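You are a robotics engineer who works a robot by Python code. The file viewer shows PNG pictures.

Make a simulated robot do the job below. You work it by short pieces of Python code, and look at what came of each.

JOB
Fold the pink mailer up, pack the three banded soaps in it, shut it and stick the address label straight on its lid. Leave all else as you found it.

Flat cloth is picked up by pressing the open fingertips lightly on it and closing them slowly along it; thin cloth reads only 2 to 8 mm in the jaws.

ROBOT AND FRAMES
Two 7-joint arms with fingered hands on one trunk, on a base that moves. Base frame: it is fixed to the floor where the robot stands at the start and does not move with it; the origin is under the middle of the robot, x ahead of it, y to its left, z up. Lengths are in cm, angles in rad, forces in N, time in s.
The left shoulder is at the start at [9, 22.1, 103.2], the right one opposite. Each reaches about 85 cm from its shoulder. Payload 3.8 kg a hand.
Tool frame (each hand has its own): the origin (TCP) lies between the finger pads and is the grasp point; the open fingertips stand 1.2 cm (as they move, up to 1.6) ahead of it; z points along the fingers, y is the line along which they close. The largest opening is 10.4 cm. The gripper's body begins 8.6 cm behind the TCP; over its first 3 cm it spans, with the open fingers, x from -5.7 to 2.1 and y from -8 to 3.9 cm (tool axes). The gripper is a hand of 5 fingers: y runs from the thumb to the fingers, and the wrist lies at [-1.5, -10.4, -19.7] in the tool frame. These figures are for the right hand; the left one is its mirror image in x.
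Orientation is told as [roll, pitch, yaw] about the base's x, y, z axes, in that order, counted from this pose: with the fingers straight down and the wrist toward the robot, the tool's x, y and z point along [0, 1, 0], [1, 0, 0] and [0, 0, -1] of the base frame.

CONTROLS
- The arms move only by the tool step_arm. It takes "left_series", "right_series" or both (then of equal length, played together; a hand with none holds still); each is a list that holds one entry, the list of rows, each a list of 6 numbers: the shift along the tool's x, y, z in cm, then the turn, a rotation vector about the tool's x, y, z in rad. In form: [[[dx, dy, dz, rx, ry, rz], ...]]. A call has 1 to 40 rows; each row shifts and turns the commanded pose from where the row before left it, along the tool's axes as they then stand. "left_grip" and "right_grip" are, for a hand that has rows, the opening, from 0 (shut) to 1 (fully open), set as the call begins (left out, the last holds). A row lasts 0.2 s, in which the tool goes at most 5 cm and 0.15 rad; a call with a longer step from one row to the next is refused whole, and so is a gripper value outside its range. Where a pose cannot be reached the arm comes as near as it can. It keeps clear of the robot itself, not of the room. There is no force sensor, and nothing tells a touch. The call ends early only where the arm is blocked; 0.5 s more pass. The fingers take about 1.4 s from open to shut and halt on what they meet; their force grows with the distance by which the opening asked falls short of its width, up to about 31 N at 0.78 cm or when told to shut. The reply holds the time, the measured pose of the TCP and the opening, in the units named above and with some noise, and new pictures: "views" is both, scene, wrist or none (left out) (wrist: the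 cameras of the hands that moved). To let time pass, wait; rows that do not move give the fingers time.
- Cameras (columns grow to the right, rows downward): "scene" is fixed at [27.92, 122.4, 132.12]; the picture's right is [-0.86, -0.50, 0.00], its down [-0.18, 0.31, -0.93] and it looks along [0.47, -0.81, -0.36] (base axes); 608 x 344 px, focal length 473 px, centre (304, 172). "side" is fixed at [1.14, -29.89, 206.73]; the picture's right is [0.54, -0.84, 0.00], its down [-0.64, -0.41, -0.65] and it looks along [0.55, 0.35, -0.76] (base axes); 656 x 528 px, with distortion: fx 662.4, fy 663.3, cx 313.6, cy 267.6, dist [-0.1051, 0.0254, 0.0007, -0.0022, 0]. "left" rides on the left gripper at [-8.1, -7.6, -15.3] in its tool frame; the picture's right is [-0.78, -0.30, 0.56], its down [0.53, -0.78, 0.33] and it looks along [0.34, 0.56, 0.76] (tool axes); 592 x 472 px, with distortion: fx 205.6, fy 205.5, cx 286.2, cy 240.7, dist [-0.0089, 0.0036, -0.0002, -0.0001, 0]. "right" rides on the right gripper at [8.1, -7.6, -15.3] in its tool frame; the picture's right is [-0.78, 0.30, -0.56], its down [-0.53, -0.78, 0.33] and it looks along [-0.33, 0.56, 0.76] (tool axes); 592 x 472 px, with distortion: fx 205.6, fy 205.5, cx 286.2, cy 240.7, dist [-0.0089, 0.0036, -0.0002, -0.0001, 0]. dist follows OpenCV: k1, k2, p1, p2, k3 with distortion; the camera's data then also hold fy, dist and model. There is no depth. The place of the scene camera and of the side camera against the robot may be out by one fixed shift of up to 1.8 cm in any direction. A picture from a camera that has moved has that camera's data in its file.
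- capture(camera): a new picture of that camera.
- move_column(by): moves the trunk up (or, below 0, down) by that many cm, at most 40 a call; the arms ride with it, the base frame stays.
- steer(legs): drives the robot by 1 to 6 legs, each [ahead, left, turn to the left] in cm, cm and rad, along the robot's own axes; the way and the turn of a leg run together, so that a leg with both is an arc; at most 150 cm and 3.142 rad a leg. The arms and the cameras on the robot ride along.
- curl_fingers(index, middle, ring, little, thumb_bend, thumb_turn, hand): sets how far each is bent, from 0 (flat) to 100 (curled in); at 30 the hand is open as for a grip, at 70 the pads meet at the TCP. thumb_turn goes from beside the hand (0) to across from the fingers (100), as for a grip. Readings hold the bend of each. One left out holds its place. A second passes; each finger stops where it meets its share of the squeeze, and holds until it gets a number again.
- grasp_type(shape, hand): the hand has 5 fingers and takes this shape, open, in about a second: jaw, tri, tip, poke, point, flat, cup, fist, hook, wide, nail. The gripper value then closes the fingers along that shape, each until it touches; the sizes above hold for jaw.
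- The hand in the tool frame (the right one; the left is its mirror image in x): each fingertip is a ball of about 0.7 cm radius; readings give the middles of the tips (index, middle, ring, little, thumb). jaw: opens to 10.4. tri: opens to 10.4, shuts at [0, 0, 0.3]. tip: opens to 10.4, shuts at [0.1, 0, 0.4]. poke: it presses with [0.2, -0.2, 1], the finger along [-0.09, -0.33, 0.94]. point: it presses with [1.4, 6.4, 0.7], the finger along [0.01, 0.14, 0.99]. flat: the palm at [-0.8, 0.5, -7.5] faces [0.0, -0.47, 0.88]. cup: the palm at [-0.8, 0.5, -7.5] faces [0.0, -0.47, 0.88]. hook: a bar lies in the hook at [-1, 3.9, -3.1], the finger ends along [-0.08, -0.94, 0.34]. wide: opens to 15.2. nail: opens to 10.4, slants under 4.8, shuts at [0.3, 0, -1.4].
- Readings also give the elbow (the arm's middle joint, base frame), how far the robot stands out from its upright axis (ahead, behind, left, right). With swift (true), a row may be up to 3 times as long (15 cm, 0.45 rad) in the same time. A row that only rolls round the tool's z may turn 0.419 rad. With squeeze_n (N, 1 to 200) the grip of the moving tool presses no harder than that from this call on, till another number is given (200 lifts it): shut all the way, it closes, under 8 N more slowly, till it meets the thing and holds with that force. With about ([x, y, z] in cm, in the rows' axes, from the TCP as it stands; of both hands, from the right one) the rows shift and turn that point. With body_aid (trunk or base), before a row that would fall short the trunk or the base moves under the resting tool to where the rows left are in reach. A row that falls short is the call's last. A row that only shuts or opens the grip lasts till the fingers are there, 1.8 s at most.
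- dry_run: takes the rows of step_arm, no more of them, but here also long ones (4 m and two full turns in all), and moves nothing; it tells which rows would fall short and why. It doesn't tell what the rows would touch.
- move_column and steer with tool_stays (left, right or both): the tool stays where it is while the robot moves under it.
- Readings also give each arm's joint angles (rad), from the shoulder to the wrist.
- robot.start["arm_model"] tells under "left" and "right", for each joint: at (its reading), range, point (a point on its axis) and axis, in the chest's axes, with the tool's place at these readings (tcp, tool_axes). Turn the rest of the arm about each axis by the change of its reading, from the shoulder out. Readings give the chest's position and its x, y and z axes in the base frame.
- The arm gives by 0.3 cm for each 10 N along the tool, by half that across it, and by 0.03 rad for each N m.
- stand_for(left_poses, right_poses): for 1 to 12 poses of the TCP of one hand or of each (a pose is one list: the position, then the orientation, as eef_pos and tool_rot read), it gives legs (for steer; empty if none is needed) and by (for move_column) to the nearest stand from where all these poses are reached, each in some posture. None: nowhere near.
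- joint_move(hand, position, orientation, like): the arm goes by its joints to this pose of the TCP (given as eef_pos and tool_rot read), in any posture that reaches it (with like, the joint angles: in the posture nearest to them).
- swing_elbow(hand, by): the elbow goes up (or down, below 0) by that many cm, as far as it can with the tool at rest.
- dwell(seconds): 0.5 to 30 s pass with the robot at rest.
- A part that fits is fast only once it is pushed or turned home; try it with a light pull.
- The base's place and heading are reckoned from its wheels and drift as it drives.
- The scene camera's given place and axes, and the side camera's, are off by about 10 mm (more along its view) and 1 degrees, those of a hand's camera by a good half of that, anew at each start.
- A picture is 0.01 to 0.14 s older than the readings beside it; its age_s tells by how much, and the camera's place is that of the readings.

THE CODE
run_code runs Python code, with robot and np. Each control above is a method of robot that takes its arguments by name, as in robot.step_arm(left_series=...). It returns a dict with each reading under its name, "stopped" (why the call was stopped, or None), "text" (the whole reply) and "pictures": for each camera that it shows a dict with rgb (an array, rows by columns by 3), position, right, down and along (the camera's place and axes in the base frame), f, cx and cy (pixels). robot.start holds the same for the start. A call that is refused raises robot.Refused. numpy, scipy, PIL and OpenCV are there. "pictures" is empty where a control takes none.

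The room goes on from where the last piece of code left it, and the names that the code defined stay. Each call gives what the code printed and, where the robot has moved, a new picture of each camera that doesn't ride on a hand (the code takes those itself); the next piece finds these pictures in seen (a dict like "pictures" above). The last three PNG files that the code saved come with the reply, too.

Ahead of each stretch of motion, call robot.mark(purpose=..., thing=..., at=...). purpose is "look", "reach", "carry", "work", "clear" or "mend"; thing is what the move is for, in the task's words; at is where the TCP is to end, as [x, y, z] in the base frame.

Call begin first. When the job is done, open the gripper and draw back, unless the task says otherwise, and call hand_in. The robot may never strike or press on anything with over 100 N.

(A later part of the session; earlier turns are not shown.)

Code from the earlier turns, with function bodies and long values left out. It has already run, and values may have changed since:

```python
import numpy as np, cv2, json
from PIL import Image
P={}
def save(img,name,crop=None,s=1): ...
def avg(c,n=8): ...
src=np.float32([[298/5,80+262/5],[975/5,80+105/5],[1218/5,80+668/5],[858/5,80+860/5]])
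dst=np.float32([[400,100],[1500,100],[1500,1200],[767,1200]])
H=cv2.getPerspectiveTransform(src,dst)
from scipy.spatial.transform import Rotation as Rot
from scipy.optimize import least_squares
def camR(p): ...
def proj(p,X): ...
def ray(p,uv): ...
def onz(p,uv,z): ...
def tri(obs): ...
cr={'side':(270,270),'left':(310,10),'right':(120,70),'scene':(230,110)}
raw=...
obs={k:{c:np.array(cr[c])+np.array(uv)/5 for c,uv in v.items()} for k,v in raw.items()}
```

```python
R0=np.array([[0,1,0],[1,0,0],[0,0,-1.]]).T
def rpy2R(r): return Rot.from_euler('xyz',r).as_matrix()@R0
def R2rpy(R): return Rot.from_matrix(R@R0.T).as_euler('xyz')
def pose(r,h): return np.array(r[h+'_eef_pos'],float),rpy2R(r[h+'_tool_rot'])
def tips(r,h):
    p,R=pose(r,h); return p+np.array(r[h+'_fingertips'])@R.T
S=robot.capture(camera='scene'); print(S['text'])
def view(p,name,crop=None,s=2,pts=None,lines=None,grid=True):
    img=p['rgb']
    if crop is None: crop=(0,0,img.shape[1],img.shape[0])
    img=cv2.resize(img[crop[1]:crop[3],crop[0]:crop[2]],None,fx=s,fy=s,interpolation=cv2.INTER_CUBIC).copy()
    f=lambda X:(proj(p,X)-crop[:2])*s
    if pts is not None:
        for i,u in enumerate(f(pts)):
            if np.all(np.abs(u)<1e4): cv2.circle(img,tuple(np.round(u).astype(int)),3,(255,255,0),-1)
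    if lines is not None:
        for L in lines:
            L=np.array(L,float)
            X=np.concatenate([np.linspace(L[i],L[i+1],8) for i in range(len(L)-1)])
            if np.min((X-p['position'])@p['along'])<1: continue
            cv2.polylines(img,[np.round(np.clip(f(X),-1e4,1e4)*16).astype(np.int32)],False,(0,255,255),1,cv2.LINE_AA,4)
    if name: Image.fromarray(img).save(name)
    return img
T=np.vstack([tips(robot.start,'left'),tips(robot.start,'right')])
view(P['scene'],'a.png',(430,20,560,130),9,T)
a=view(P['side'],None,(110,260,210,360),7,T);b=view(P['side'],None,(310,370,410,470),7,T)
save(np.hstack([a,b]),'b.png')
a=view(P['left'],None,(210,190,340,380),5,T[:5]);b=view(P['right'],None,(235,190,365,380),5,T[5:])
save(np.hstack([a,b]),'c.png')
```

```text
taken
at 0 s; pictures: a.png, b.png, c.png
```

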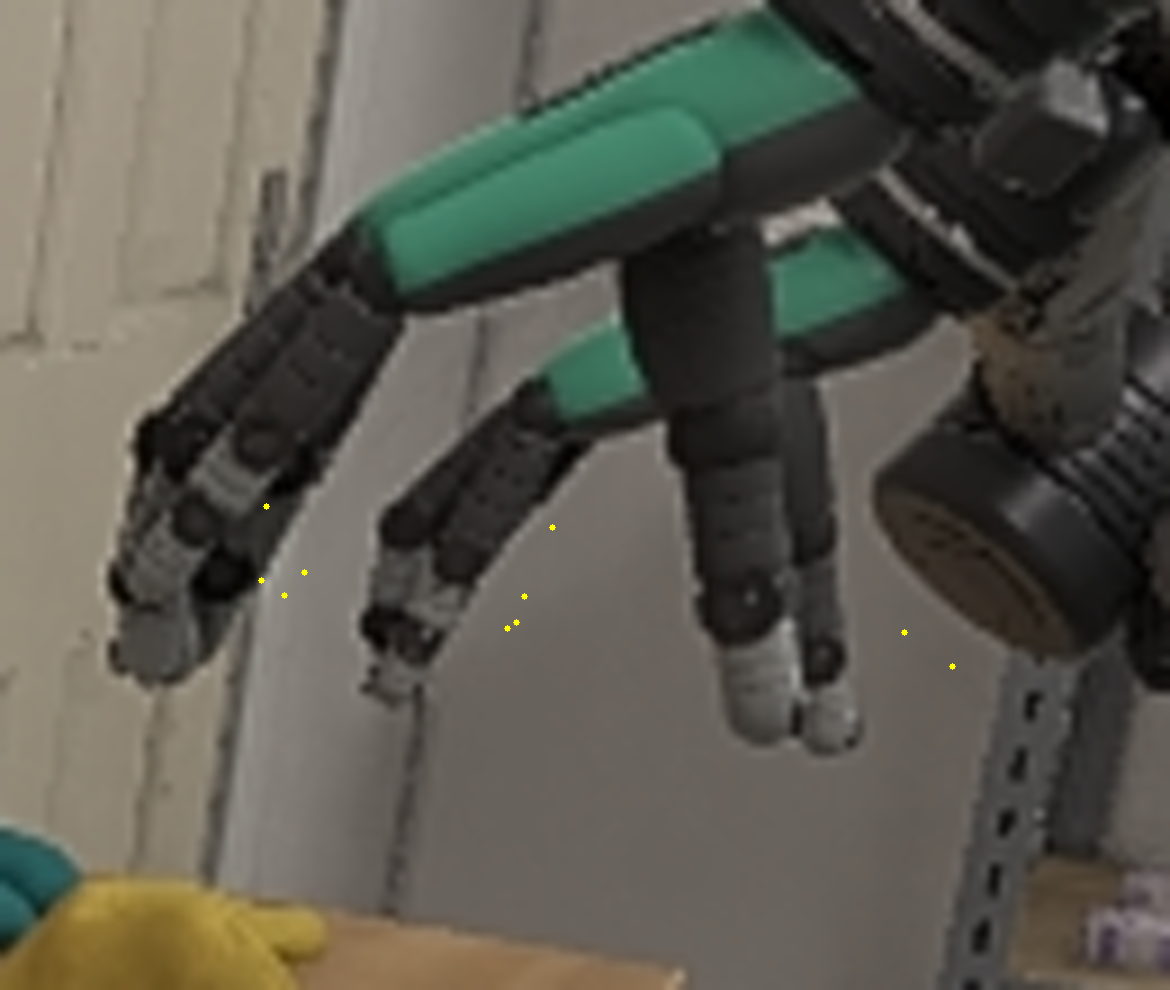

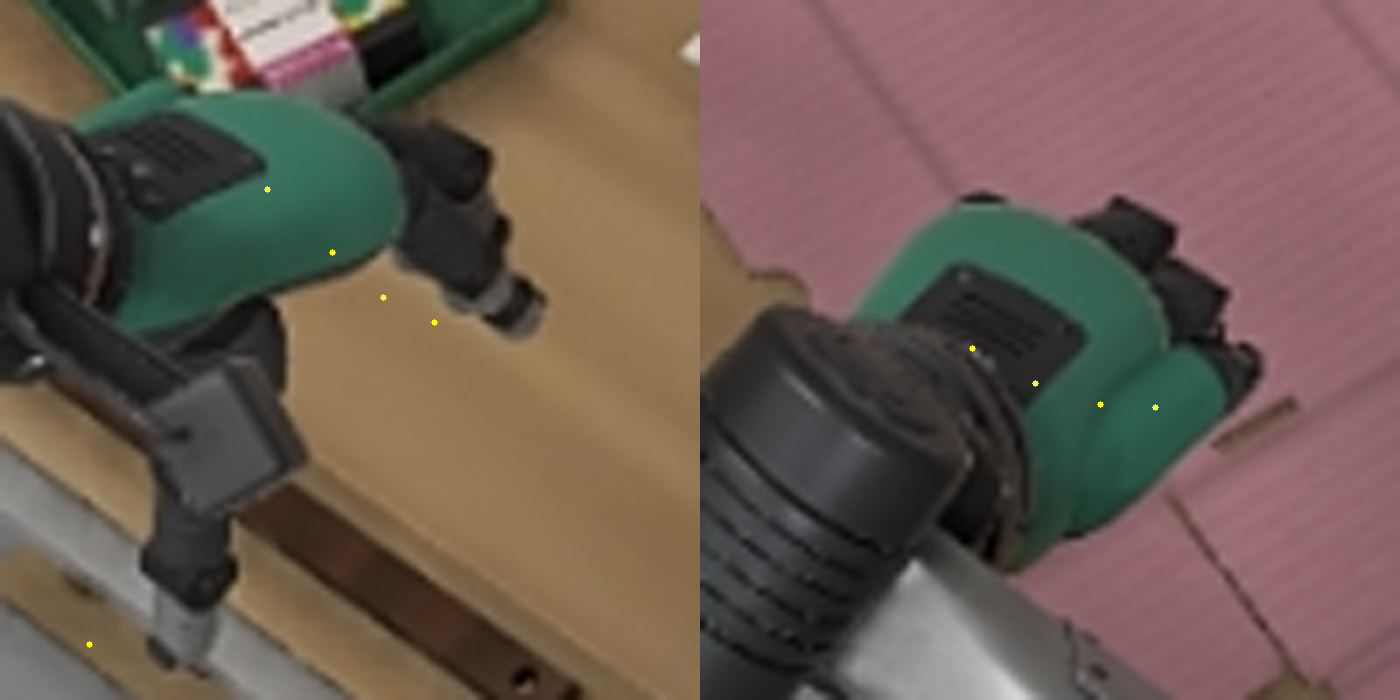

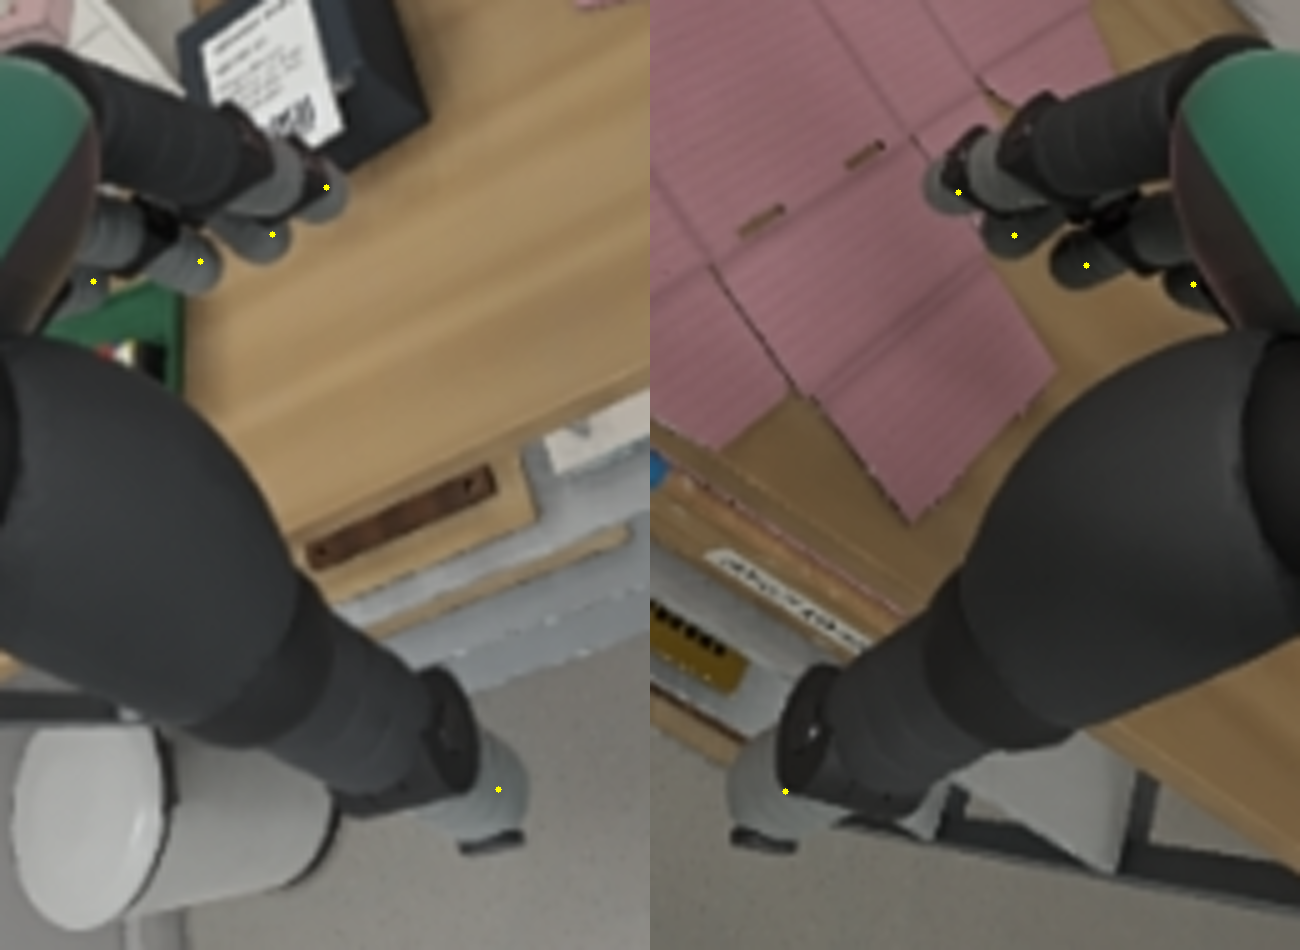

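```python
CAMS=['scene','side','left','right']
CAL={c:np.zeros(6) for c in CAMS}
def corr(p,c,cal=None):
    x=CAL[c] if cal is None else cal
    R=camR(p); R2=R@Rot.from_rotvec(x[3:]).as_matrix()
    q=dict(p); q['position']=p['position']+R@x[:3]; q['right'],q['down'],q['along']=R2.T
    return q
TL,TR=tips(robot.start,'left'),tips(robot.start,'right')
KN=[] # (cam, pic, uv, X, sigma)
for uv,X,s in [((762,708),TL[4],.7),((830,722),TR[4],.7),((158,645),TL[1],1.2),((395,675),TR[0],1.2)]: KN.append(('scene',P['scene'],np.array(uv)/9+(430,20),X,s))
for uv,X,s in [((183,640),TL[4],1),((518,312),TL[0],1)]: KN.append(('side',P['side'],np.array(uv)/7+(110,260),X,s))
for uv,i in [((320,195),0),((263,237),1),((193,265),2),((483,793),4)]: KN.append(('left',P['left'],np.array(uv)/5+(210,190),TL[i],1.5))
for uv,i in [((300,185),0),((360,230),1),((428,262),2),((122,792),4)]: KN.append(('right',P['right'],np.array(uv)/5+(235,190),TR[i],1.5))
OB=[(k,c,P[c],uv) for k,v in obs.items() for c,uv in v.items()]
# further points
def add(k,c,uv,crop,s,p=None): OB.append((k,c,P[c] if p is None else p,np.array(uv)/s+np.array(crop)))
add('cardTR','scene',(958,36),(0,80),5);add('cardTR','side',(1007,348),(60,60),5);add('cardTR','left',(366,271),(0,0),2)
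add('cardBL','scene',(320,1192),(0,80),5);add('cardBL','side',(277,592),(60,60),5)
add('cardTL','side',(385,60),(60,60),5);add('cardTL','left',(221,425),(0,0),2)
add('lab1','scene',(497,358),(230,110),5);add('lab1','side',(861,1115),(60,60),5);add('lab1','left',(345,131),(210,190),5)
add('lab2','scene',(405,417),(230,110),5);add('lab2','side',(736,1038),(60,60),5)
add('lab3','scene',(187,348),(230,110),5);add('lab3','side',(902,887),(60,60),5);add('lab3','left',(200,44),(210,190),5)
add('lab4','scene',(290,298),(230,110),5);add('lab4','side',(1027,962),(60,60),5)
add('d1','scene',(456,476),(230,110),5);add('d1','side',(957,1188),(60,60),5);add('d1','right',(176,98),(0,0),2);add('d1','left',(431,118),(210,190),5)
add('d2','side',(1104,1047),(60,60),5);add('d2','right',(268,81),(0,0),2)
def bundle():
    global PT,ZT
    keys=sorted({o[0] for o in OB}); flat=[k for k in keys if k in raw]
    X0=np.array([tri([(corr(o[2],o[1]),o[3]) for o in OB if o[0]==k])[0] for k in keys])
    def res(x):
        cal={c:x[6*i:6*i+6] for i,c in enumerate(CAMS)}; z=x[24]; X=x[25:].reshape(-1,3); r=[]
        for c in CAMS:
            sp,sr=((1.3,.012) if c in('scene','side') else (.35,.007))
            r+=list(cal[c][:3]/sp)+list(cal[c][3:]/sr)
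        for c,p,uv,Xk,s in KN: r+=list((proj(corr(p,c,cal[c]),Xk)[0]-uv)/s)
        for k,c,p,uv in OB: r+=list((proj(corr(p,c,cal[c]),X[keys.index(k)])[0]-uv)/.5)
        for k in flat: r.append((X[keys.index(k),2]-z)/.05)
        return np.array(r)
    x0=np.concatenate([CAL[c] for c in CAMS]+[[85],X0.ravel()])
    s=least_squares(res,x0,loss='soft_l1',f_scale=2,x_scale='jac')
    for i,c in enumerate(CAMS): CAL[c]=s.x[6*i:6*i+6]; print(c,CAL[c][:3],np.degrees(CAL[c][3:]))
    PT=dict(zip(keys,s.x[25:].reshape(-1,3))); ZT=s.x[24]
    cov=np.linalg.inv(s.jac.T@s.jac)
    print('z',ZT,'+-',cov[24,24]**.5,'rms',np.sqrt(np.mean(s.fun**2)),np.abs(s.fun).max())
bundle()
for k,v in PT.items(): print(k,v)
def topview(p,z,xr,yr,s=20,name=None,O=None,step=5):
    xs=np.arange(xr[1],xr[0],-1/s); ys=np.arange(yr[1],yr[0],-1/s)
    Y,X=np.meshgrid(ys,xs); W=np.stack([X.ravel(),Y.ravel(),np.full(X.size,z)],1)
    if O is not None: W=O(W)
    uv=proj(p,W).reshape(*X.shape,2).astype(np.float32)-.5
    im=cv2.remap(p['rgb'],uv[...,0],uv[...,1],cv2.INTER_CUBIC)
    g=im.copy()
    for x in range(int(np.ceil(xr[0]/step))*step,int(xr[1])+1,step):
        v=int((xr[1]-x)*s); cv2.line(g,(0,v),(im.shape[1],v),(255,255,255),1); cv2.putText(im,str(x),(2,v-2),0,.5,(0,255,255),1);cv2.putText(g,str(x),(2,v-2),0,.5,(0,255,255),1)
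    for y in range(int(np.ceil(yr[0]/step))*step,int(yr[1])+1,step):
        u=int((yr[1]-y)*s); cv2.line(g,(u,0),(u,im.shape[0]),(255,255,255),1); cv2.putText(im,str(y),(u+2,14),0,.5,(0,255,255),1);cv2.putText(g,str(y),(u+2,14),0,.5,(0,255,255),1)
    im=cv2.addWeighted(im,.8,g,.2,0)
    if name: Image.fromarray(im).save(name)
    return im
topview(corr(P['side'],'side'),ZT,(35,115),(-70,105),9,'a.png',step=10)
topview(corr(P['left'],'left'),ZT,(45,105),(-35,35),18,'b.png')
```

```text
scene [ 0.55 -0.4  -1.3 ] [-0.    1.06 -1.02]
side [-0.93 -0.18 -0.9 ] [-0.27 -0.42  0.55]
left [ 0.04 -0.08 -0.05] [ 0.07  0.32 -0.71]
right [0.2  0.06 0.15] [-0.07 -0.2  -0.15]
z 86.31802012032954 +- 0.2459935623884788 rms 0.551596849431006 3.243062959830297
A [68.   10.42 86.33]
B [74.21  7.36 86.33]
C [58.56 -8.73 86.32]
D [ 64.87 -11.81  86.32]
E [71.87 24.17 86.32]
F [82.71 18.84 86.32]
G [ 50.08 -20.37  86.3 ]
H [ 60.88 -25.53  86.33]
I [ 80.41 -25.14  86.32]
J [ 76.4  -23.22  86.31]
K [94.31  3.05 86.31]
L [63.71 19.72 86.32]
M [ 48.69 -11.12  86.29]
N [ 68.95 -21.08  86.32]
cardBL [84.85 90.3  86.79]
cardTL [ 99.71  88.77 112.8 ]
cardTR [ 96.78  47.27 112.66]
d1 [71.45 34.28 86.29]
d2 [82.39 33.71 85.82]
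lab1 [68.25 36.67 93.51]
lab2 [68.82 44.23 93.51]
lab3 [80.25 43.24 93.75]
lab4 [79.57 35.57 93.66]
at 0 s; pictures: a.png, b.png
```

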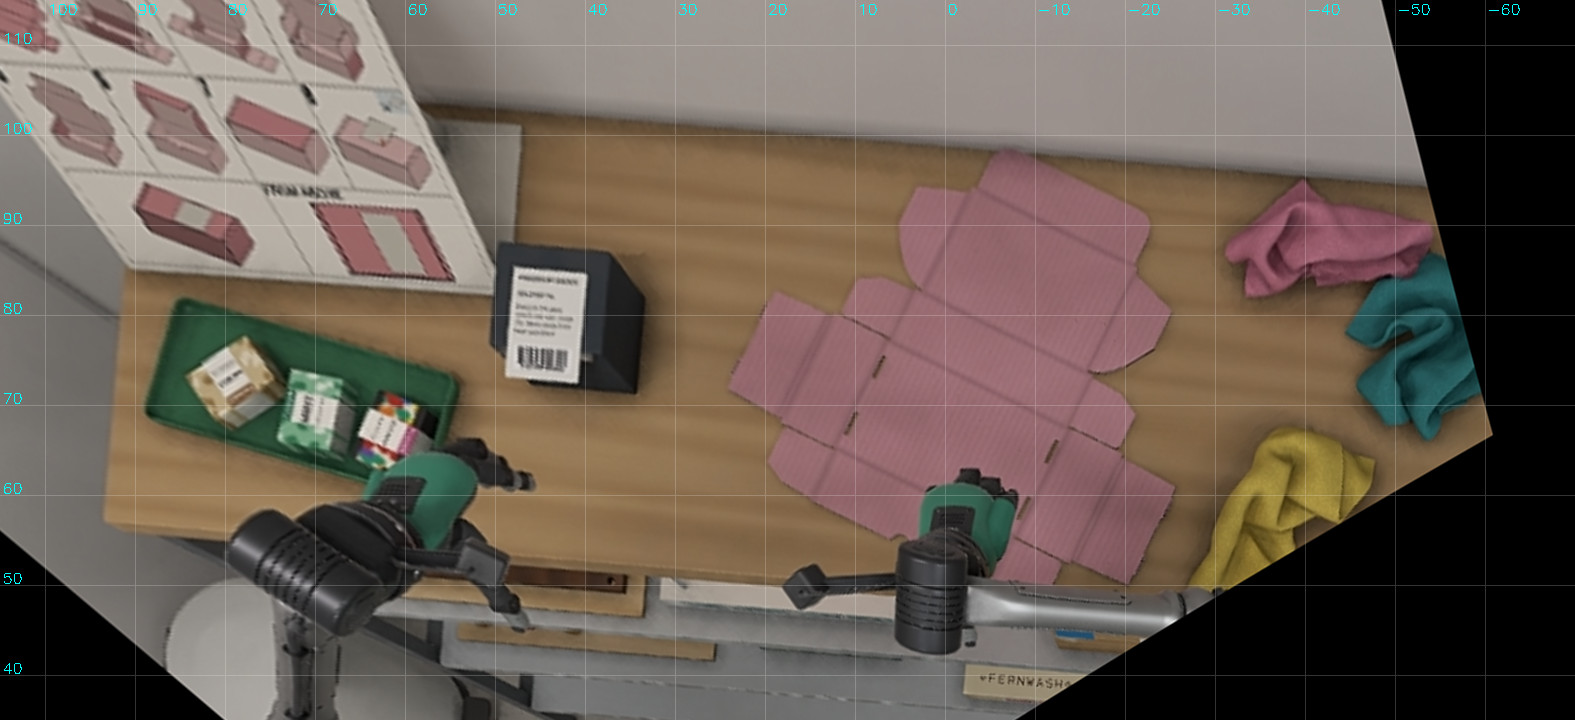

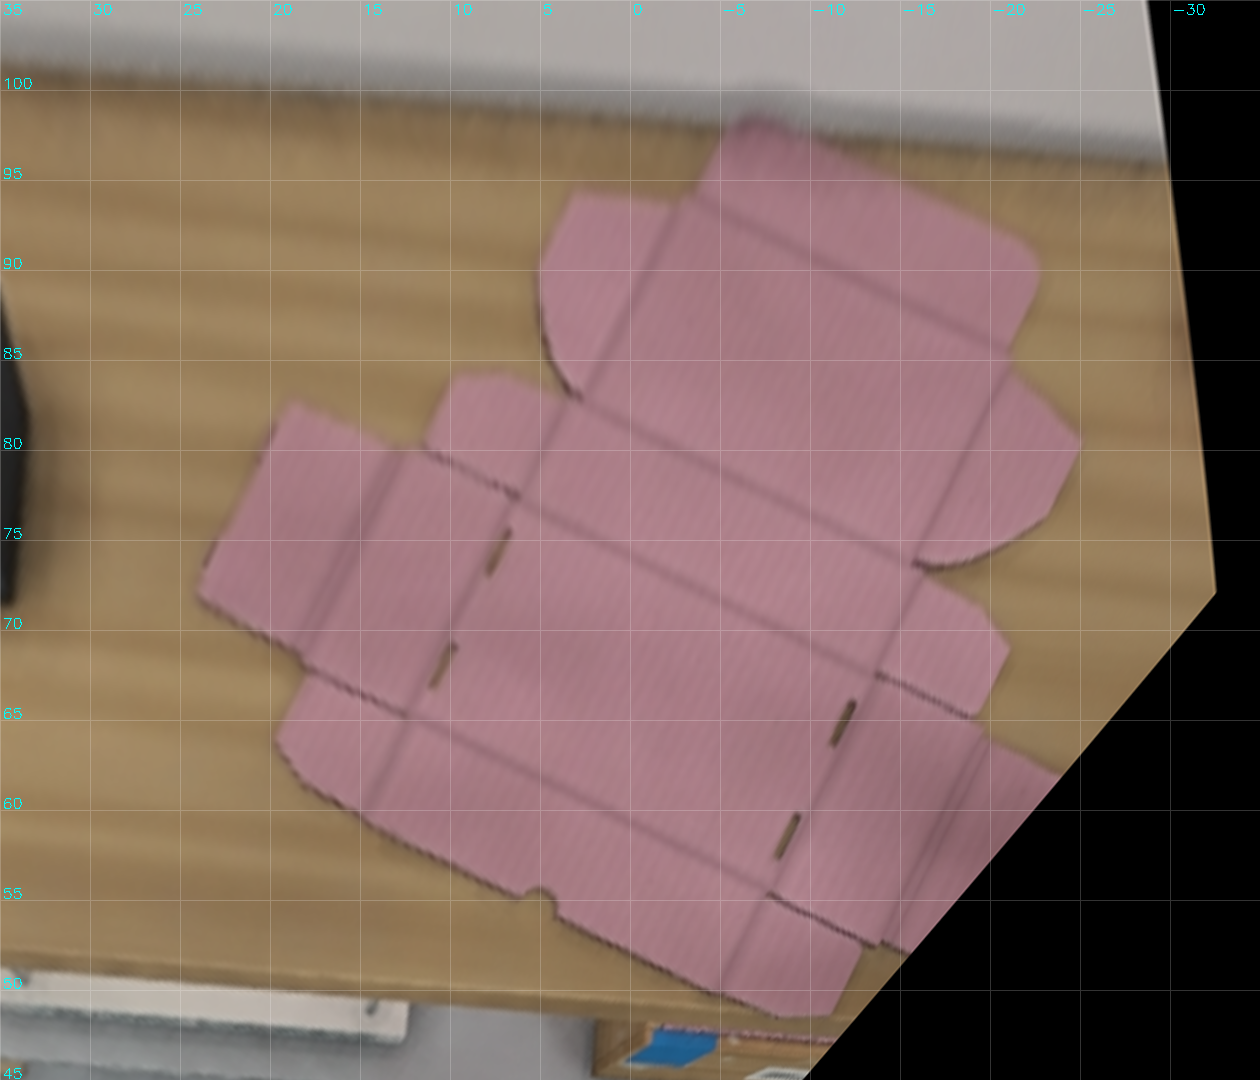

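```python
c0=np.mean([PT[k] for k in 'ABCD'],0); dv=(PT['A']+PT['B']-PT['C']-PT['D']); th0=np.arctan2(-dv[0],dv[1]); print(c0,th0,np.degrees(th0))
def Rz(a): return Rot.from_euler('z',a).as_matrix()
def Rx(a): return Rot.from_euler('x',a).as_matrix()
def Ry(a): return Rot.from_euler('y',a).as_matrix()
BX={'c':np.array([c0[0],c0[1],ZT-.2]),'th':th0}
def B2W(X): return np.array(X,float)@Rz(BX['th']).T+BX['c']
def W2B(X): return (np.array(X,float)-BX['c'])@Rz(BX['th'])
for k in raw: print(k,W2B(PT[k]))
topview(corr(P['side'],'side'),.2,(-16,34),(-27,27),26,'a.png',B2W,step=2)
topview(corr(P['right'],'right'),.2,(-16,34),(-27,27),26,'b.png',B2W,step=2)
a=view(P['scene'],None,(240,150,340,230),8); b=view(P['side'],None,(195,220,295,300),8)
c=view(P['scene'],None,(110,225,330,344),7.27)
save(np.vstack([np.hstack([a,b])[:,:1599],c[:,:1599]]),'c.png')
```

```text
[66.41 -0.69 86.33] -0.45578187250846036 -26.114377673304542
A [-3.46 10.68  0.21]
B [ 3.46 10.66  0.21]
C [ -3.51 -10.68   0.2 ]
D [  3.51 -10.66   0.2 ]
E [-6.04 24.73  0.2 ]
F [ 6.04 24.71  0.2 ]
G [ -6.01 -24.86   0.18]
H [  5.97 -24.74   0.21]
I [ 23.33 -15.79   0.2 ]
J [ 18.88 -15.84   0.19]
K [23.4  15.64  0.19]
L [-11.41  17.14   0.21]
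M [-11.32 -17.16   0.17]
N [ 11.26 -17.19   0.2 ]
at 0 s; pictures: a.png, b.png, c.png
```

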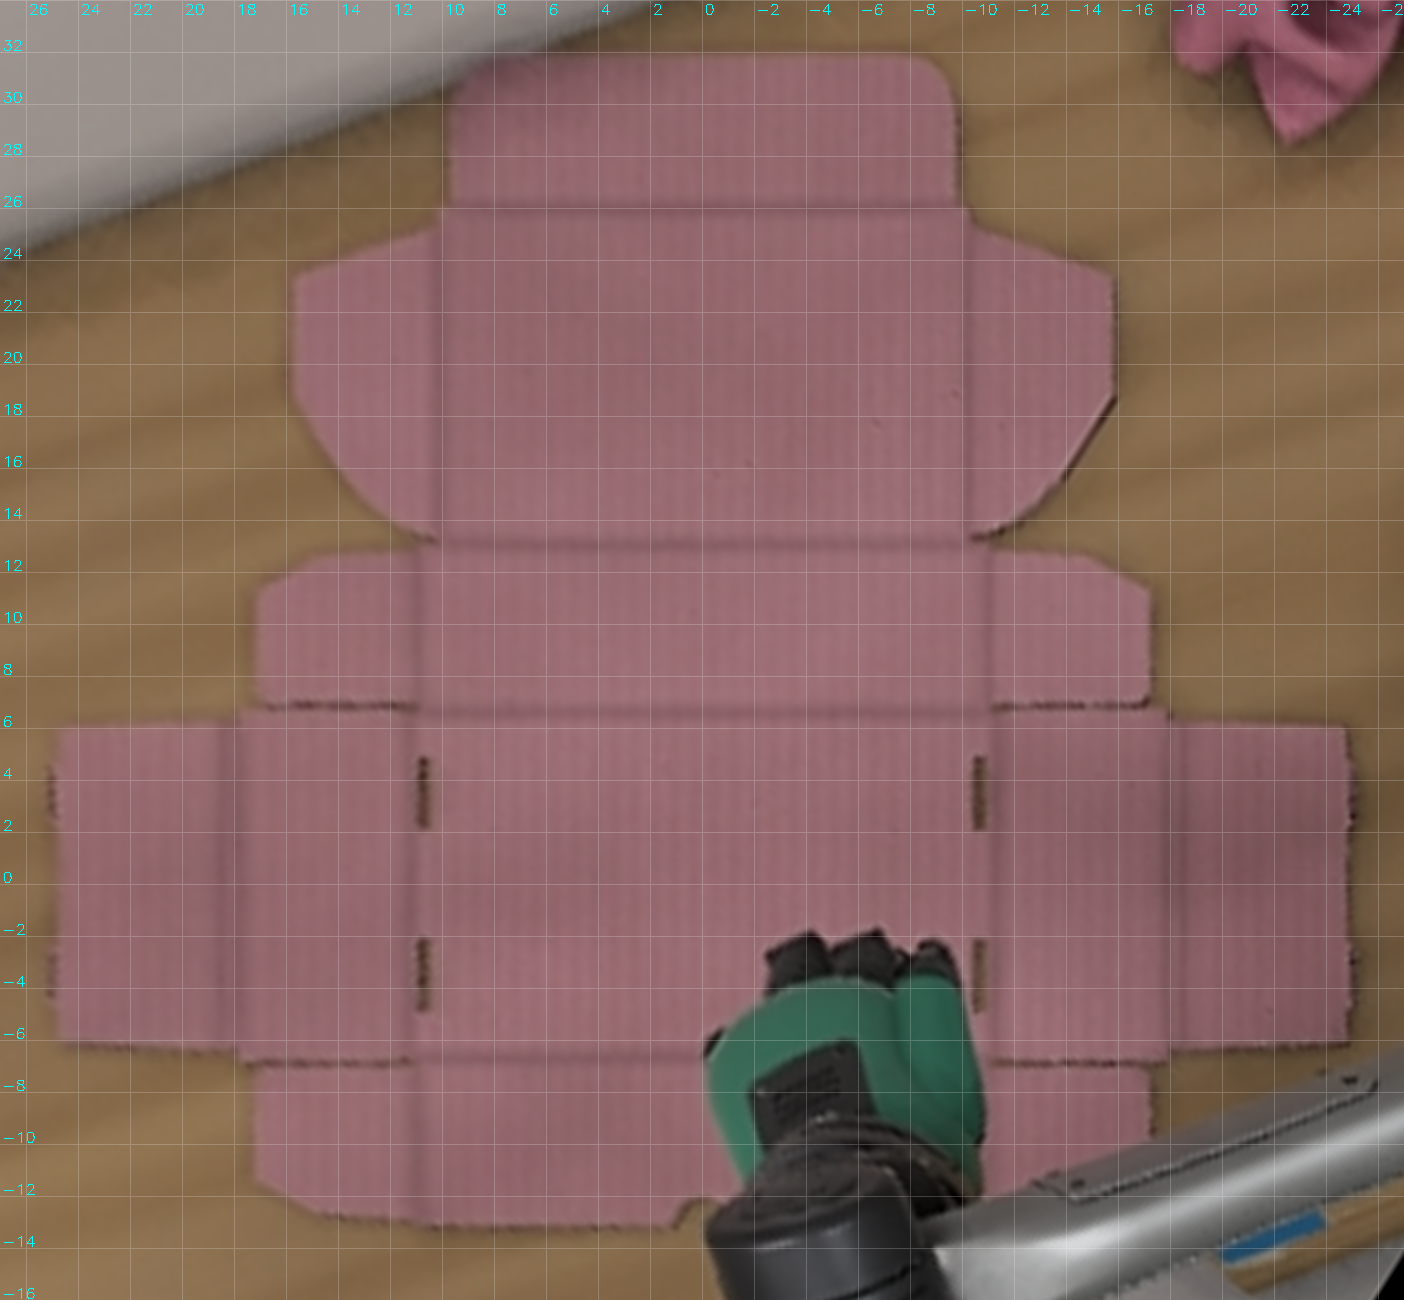

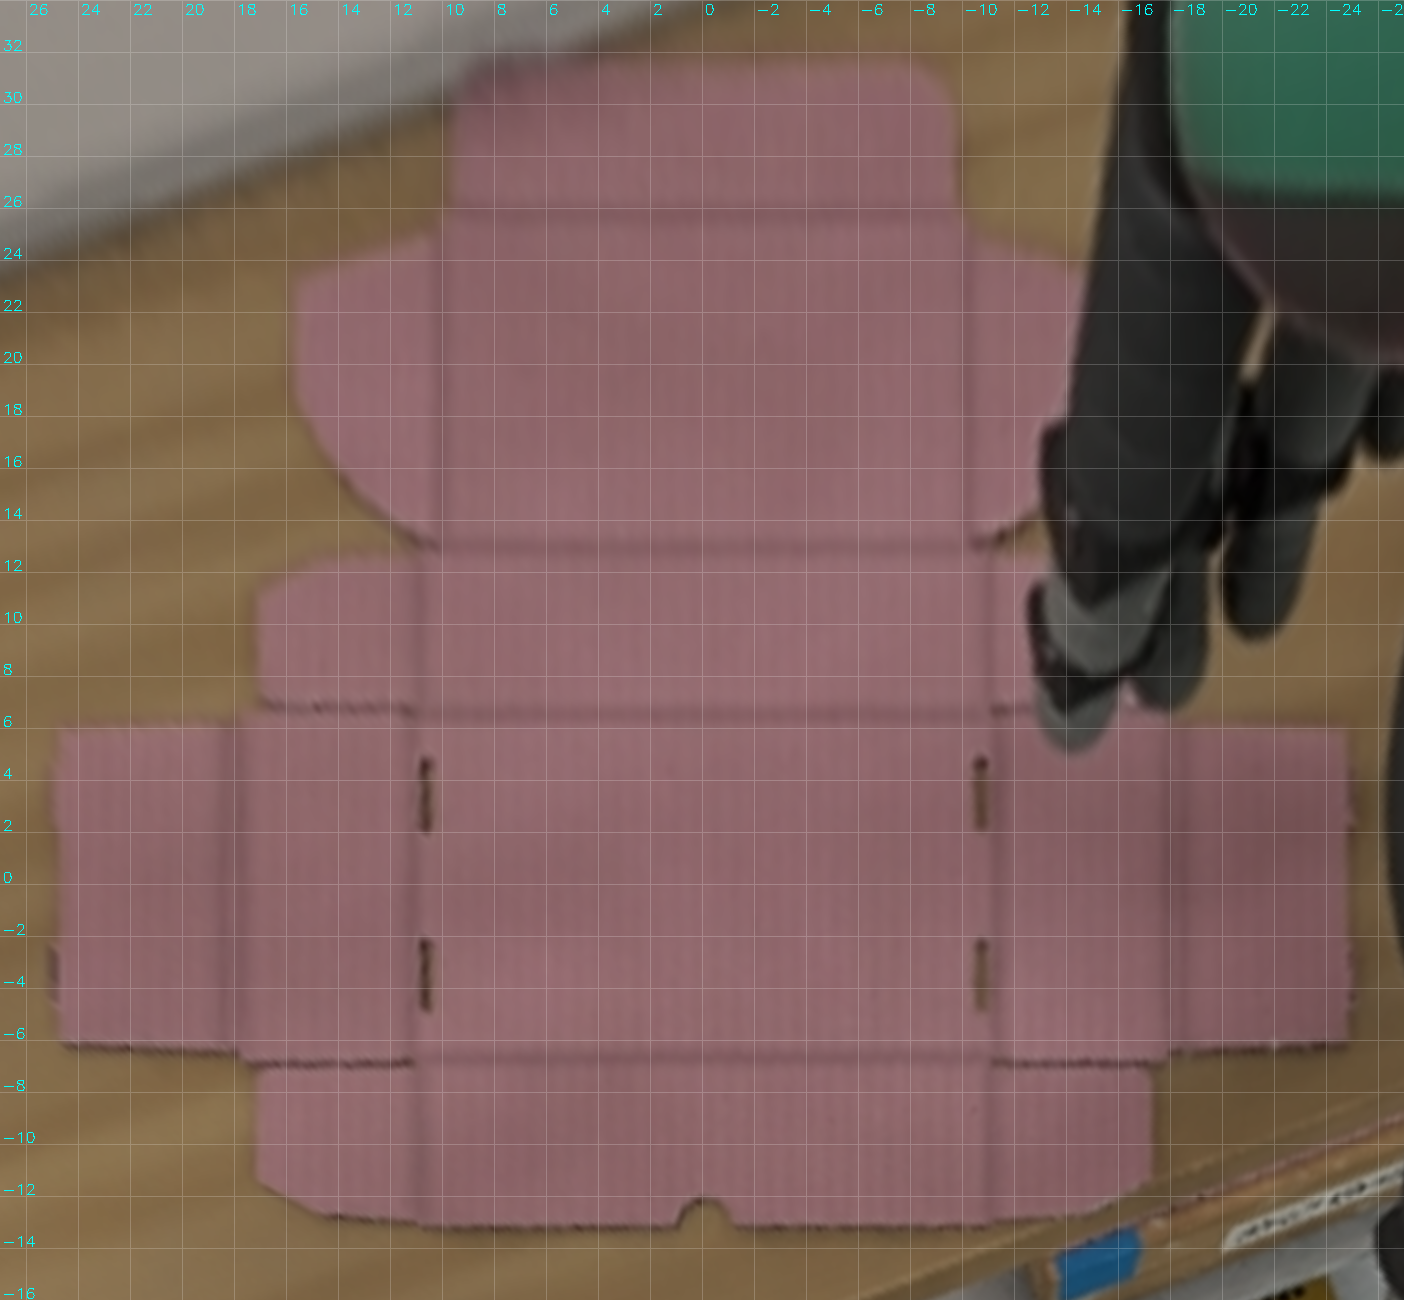

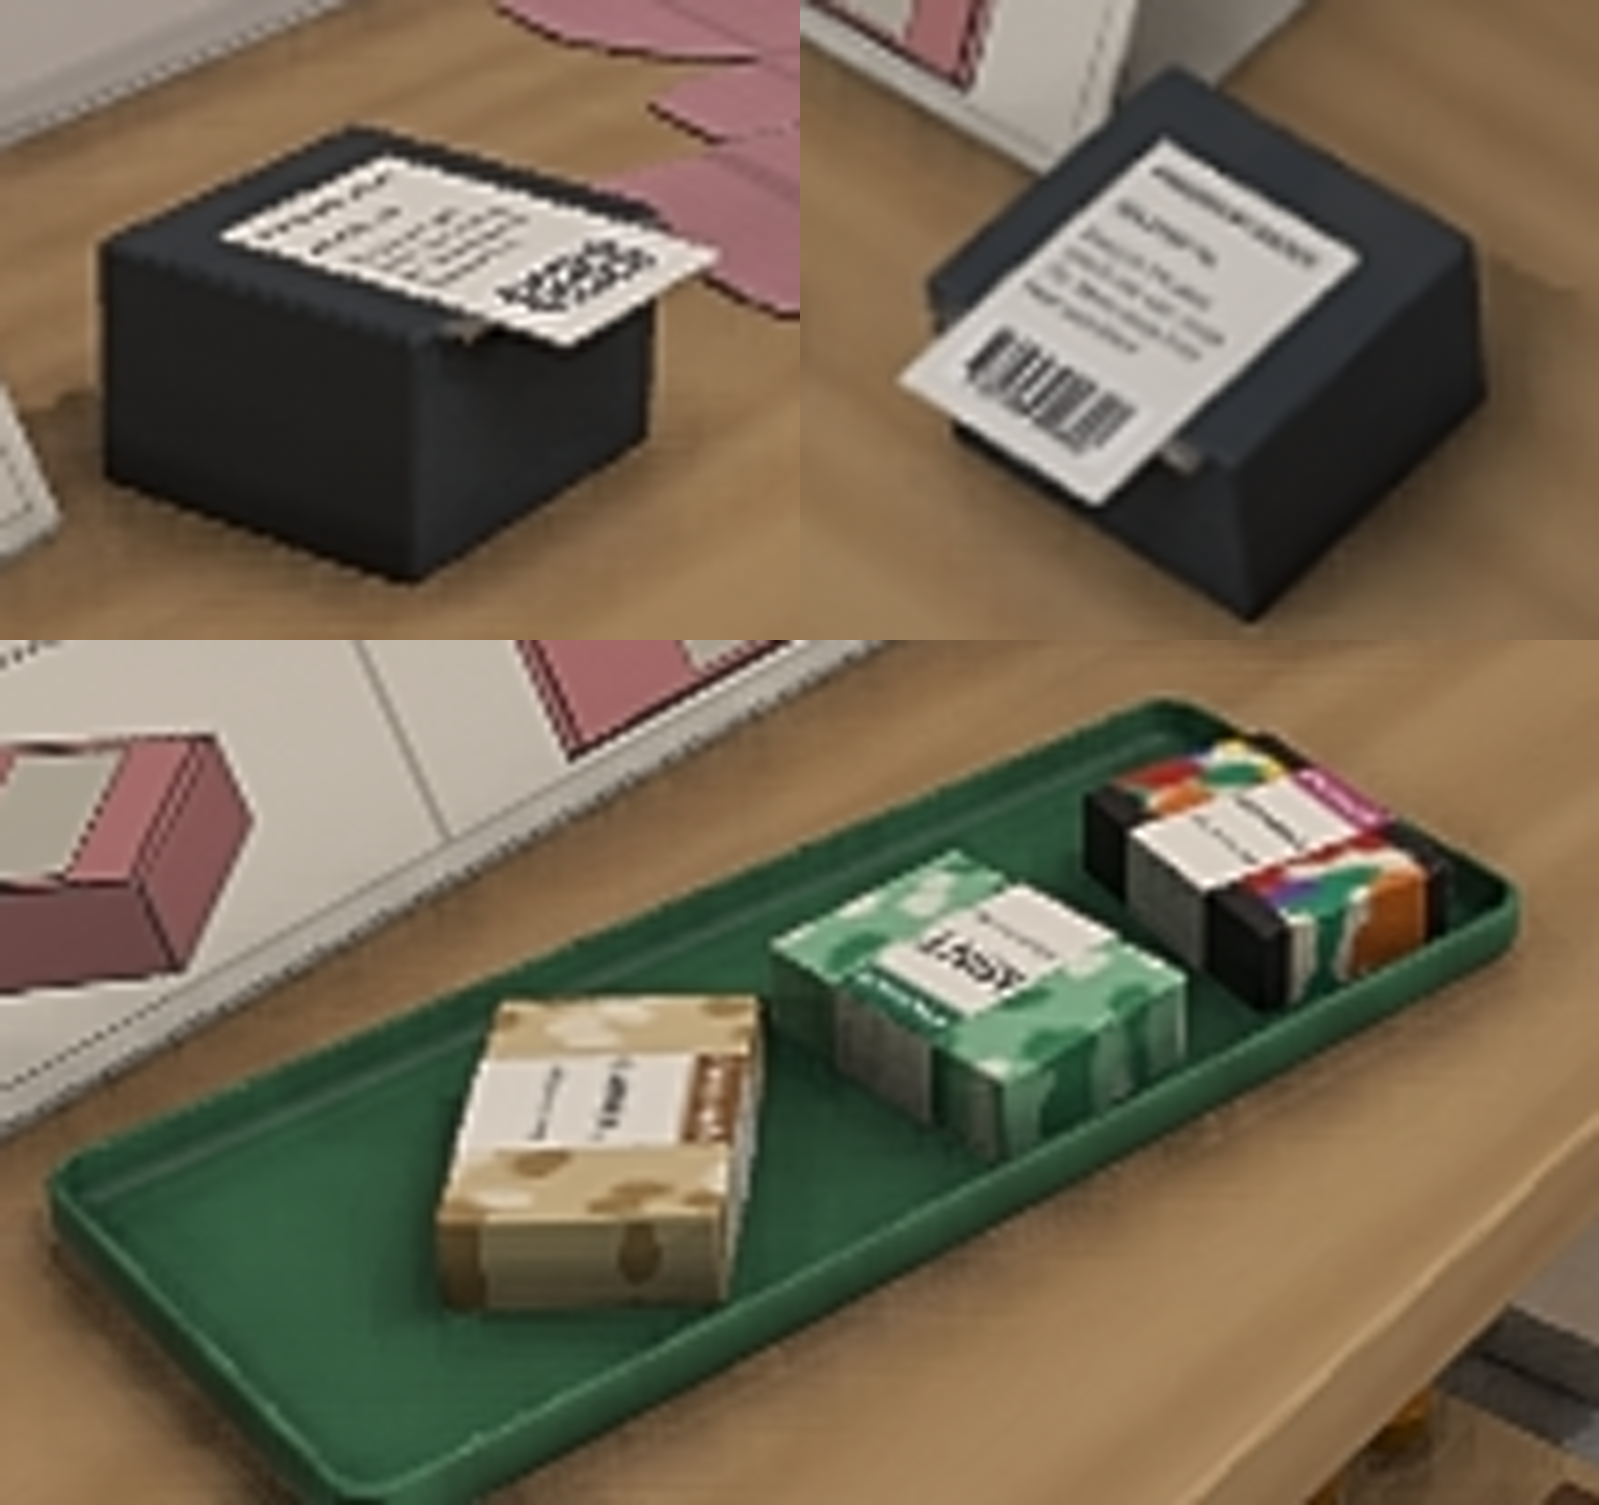

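```python
AM=robot.start['arm_model']
ST=dict(robot.start)
def chest(r): return np.array(r['chest position'],float),np.array(r['chest axes'],float).T
def rod(a,t):
    K=np.array([[0,-a[2],a[1]],[a[2],0,-a[0]],[-a[1],a[0],0]]); return np.eye(3)+np.sin(t)*K+(1-np.cos(t))*K@K
for h in AM:
    AM[h]['axis']=[np.array(a)/np.linalg.norm(a) for a in AM[h]['axis']]
def fk(h,q,ch):
    m=AM[h]; R=ch[1].copy(); t=ch[0].copy(); pts=[];axs=[]
    for i in range(7):
        p=np.array(m['point'][i]); pts.append(R@p+t); axs.append(R@m['axis'][i])
        Ri=rod(m['axis'][i],q[i]-m['at'][i]); t=t+R@(p-Ri@p); R=R@Ri
    return R@np.array(m['tcp'])+t,R@np.array(m['tool_axes']).T,np.array(pts),np.array(axs)
def ik(h,p,R,q0,ch,it=60,mid=.03):
    rg=np.array(AM[h]['range']); q=np.clip(np.array(q0,float),rg[:,0],rg[:,1]); c=rg.mean(1); w=(rg[:,1]-rg[:,0])/2
    for k in range(it):
        pp,RR,pts,axs=fk(h,q,ch)
        e=np.concatenate([(p-pp)/20,Rot.from_matrix(R@RR.T).as_rotvec()])
        J=np.vstack([np.cross(axs,pp-pts).T/20,axs.T])
        g=-((q-c)/w)**5*mid*(k<it-8)*5
        for _ in range(2):
            Ji=J.T@np.linalg.inv(J@J.T+1e-3*np.eye(6)); dq=Ji@e+(np.eye(7)-Ji@J)@g
            bad=((q>=rg[:,1])&(dq>0))|((q<=rg[:,0])&(dq<0))
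            if not bad.any(): break
            J=J.copy(); J[:,bad]=0; g=g*~bad
        q=np.clip(q+dq*min(1,.3/(np.abs(dq).max()+1e-9)),rg[:,0],rg[:,1])
    pp,RR,pts,axs=fk(h,q,ch)
    return q,np.linalg.norm(p-pp),np.linalg.norm(Rot.from_matrix(R@RR.T).as_rotvec()),np.min(w-np.abs(q-c)),pts
for h in ['left','right']:
    p,R,pts,_=fk(h,ST[h+'_joint angles'],chest(ST)); print(p,R2rpy(R)); print(pts)
# bench edge (top front edge) and wall line
Pc={c:corr(P[c],c) for c in CAMS}
a=topview(Pc['left'],ZT-.2,(42,60),(-20,50),20,None,step=2); b=topview(Pc['right'],ZT-.2,(42,60),(-20,50),20,None,step=2); c=topview(Pc['scene'],ZT-.2,(42,60),(-20,50),20,None,step=2)
save(np.vstack([a,b,c]),'a.png')
print('base front',tri([(Pc['left'],(890/2,768/2)),(Pc['right'],(110/2,698/2))]))
for z in (20,30): print(onz(Pc['left'],(915/2,780/2),z),onz(Pc['right'],(340/2,800/2),z),onz(Pc['right'],(200/2,715/2),z))
print(robot.dry_run(right_series=[[[0,10,15,0,0,0]]]))
```

```text
[ 41.05  29.2  115.15] [0. 0. 0.]
[[  9.06  15.18 103.15]
 [  9.06  22.08 103.15]
 [ 12.    30.27 104.24]
 [ 20.14  48.56 109.31]
 [ 24.46  44.36 118.4 ]
 [ 30.62  30.67 134.89]
 [ 33.93  30.68 130.5 ]]
[ 42.45  -7.4  107.77] [ 0. -0.  0.]
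[[  9.06 -15.23 103.15]
 [  9.06 -22.14 103.15]
 [ 15.89 -27.33 104.94]
 [ 32.84 -37.44 111.05]
 [ 34.26 -28.63 117.33]
 [ 31.97  -8.89 127.47]
 [ 35.29  -8.89 123.08]]
base front (array([  7.62,  32.42, -63.54]), [3.86, 3.86])
[13.97 25.38 20.  ] [ 17.7  -23.49  20.  ] [23.32  5.13 20.  ]
[15.72 24.98 30.  ] [ 19.38 -21.17  30.  ] [24.45  4.67 30.  ]
{'stopped': None, 'text': 'every row is in reach\nright fingertips at the last pose, as now bent (base frame): [[58.2, -6.8, 92.5], [58.3, -8.5, 92.4], [58.3, -10.2, 92.8], [58.1, -11.7, 94.7], [46.5, -7.4, 92.6]]', 'every row is in reach': '', 'right fingertips at the last pose, as now bent (base frame)': [[58.2, -6.8, 92.5], [58.3, -8.5, 92.4], [58.3, -10.2, 92.8], [58.1, -11.7, 94.7], [46.5, -7.4, 92.6]], 'pictures': {}}
at 0 s; pictures: scene, side, a.png
```

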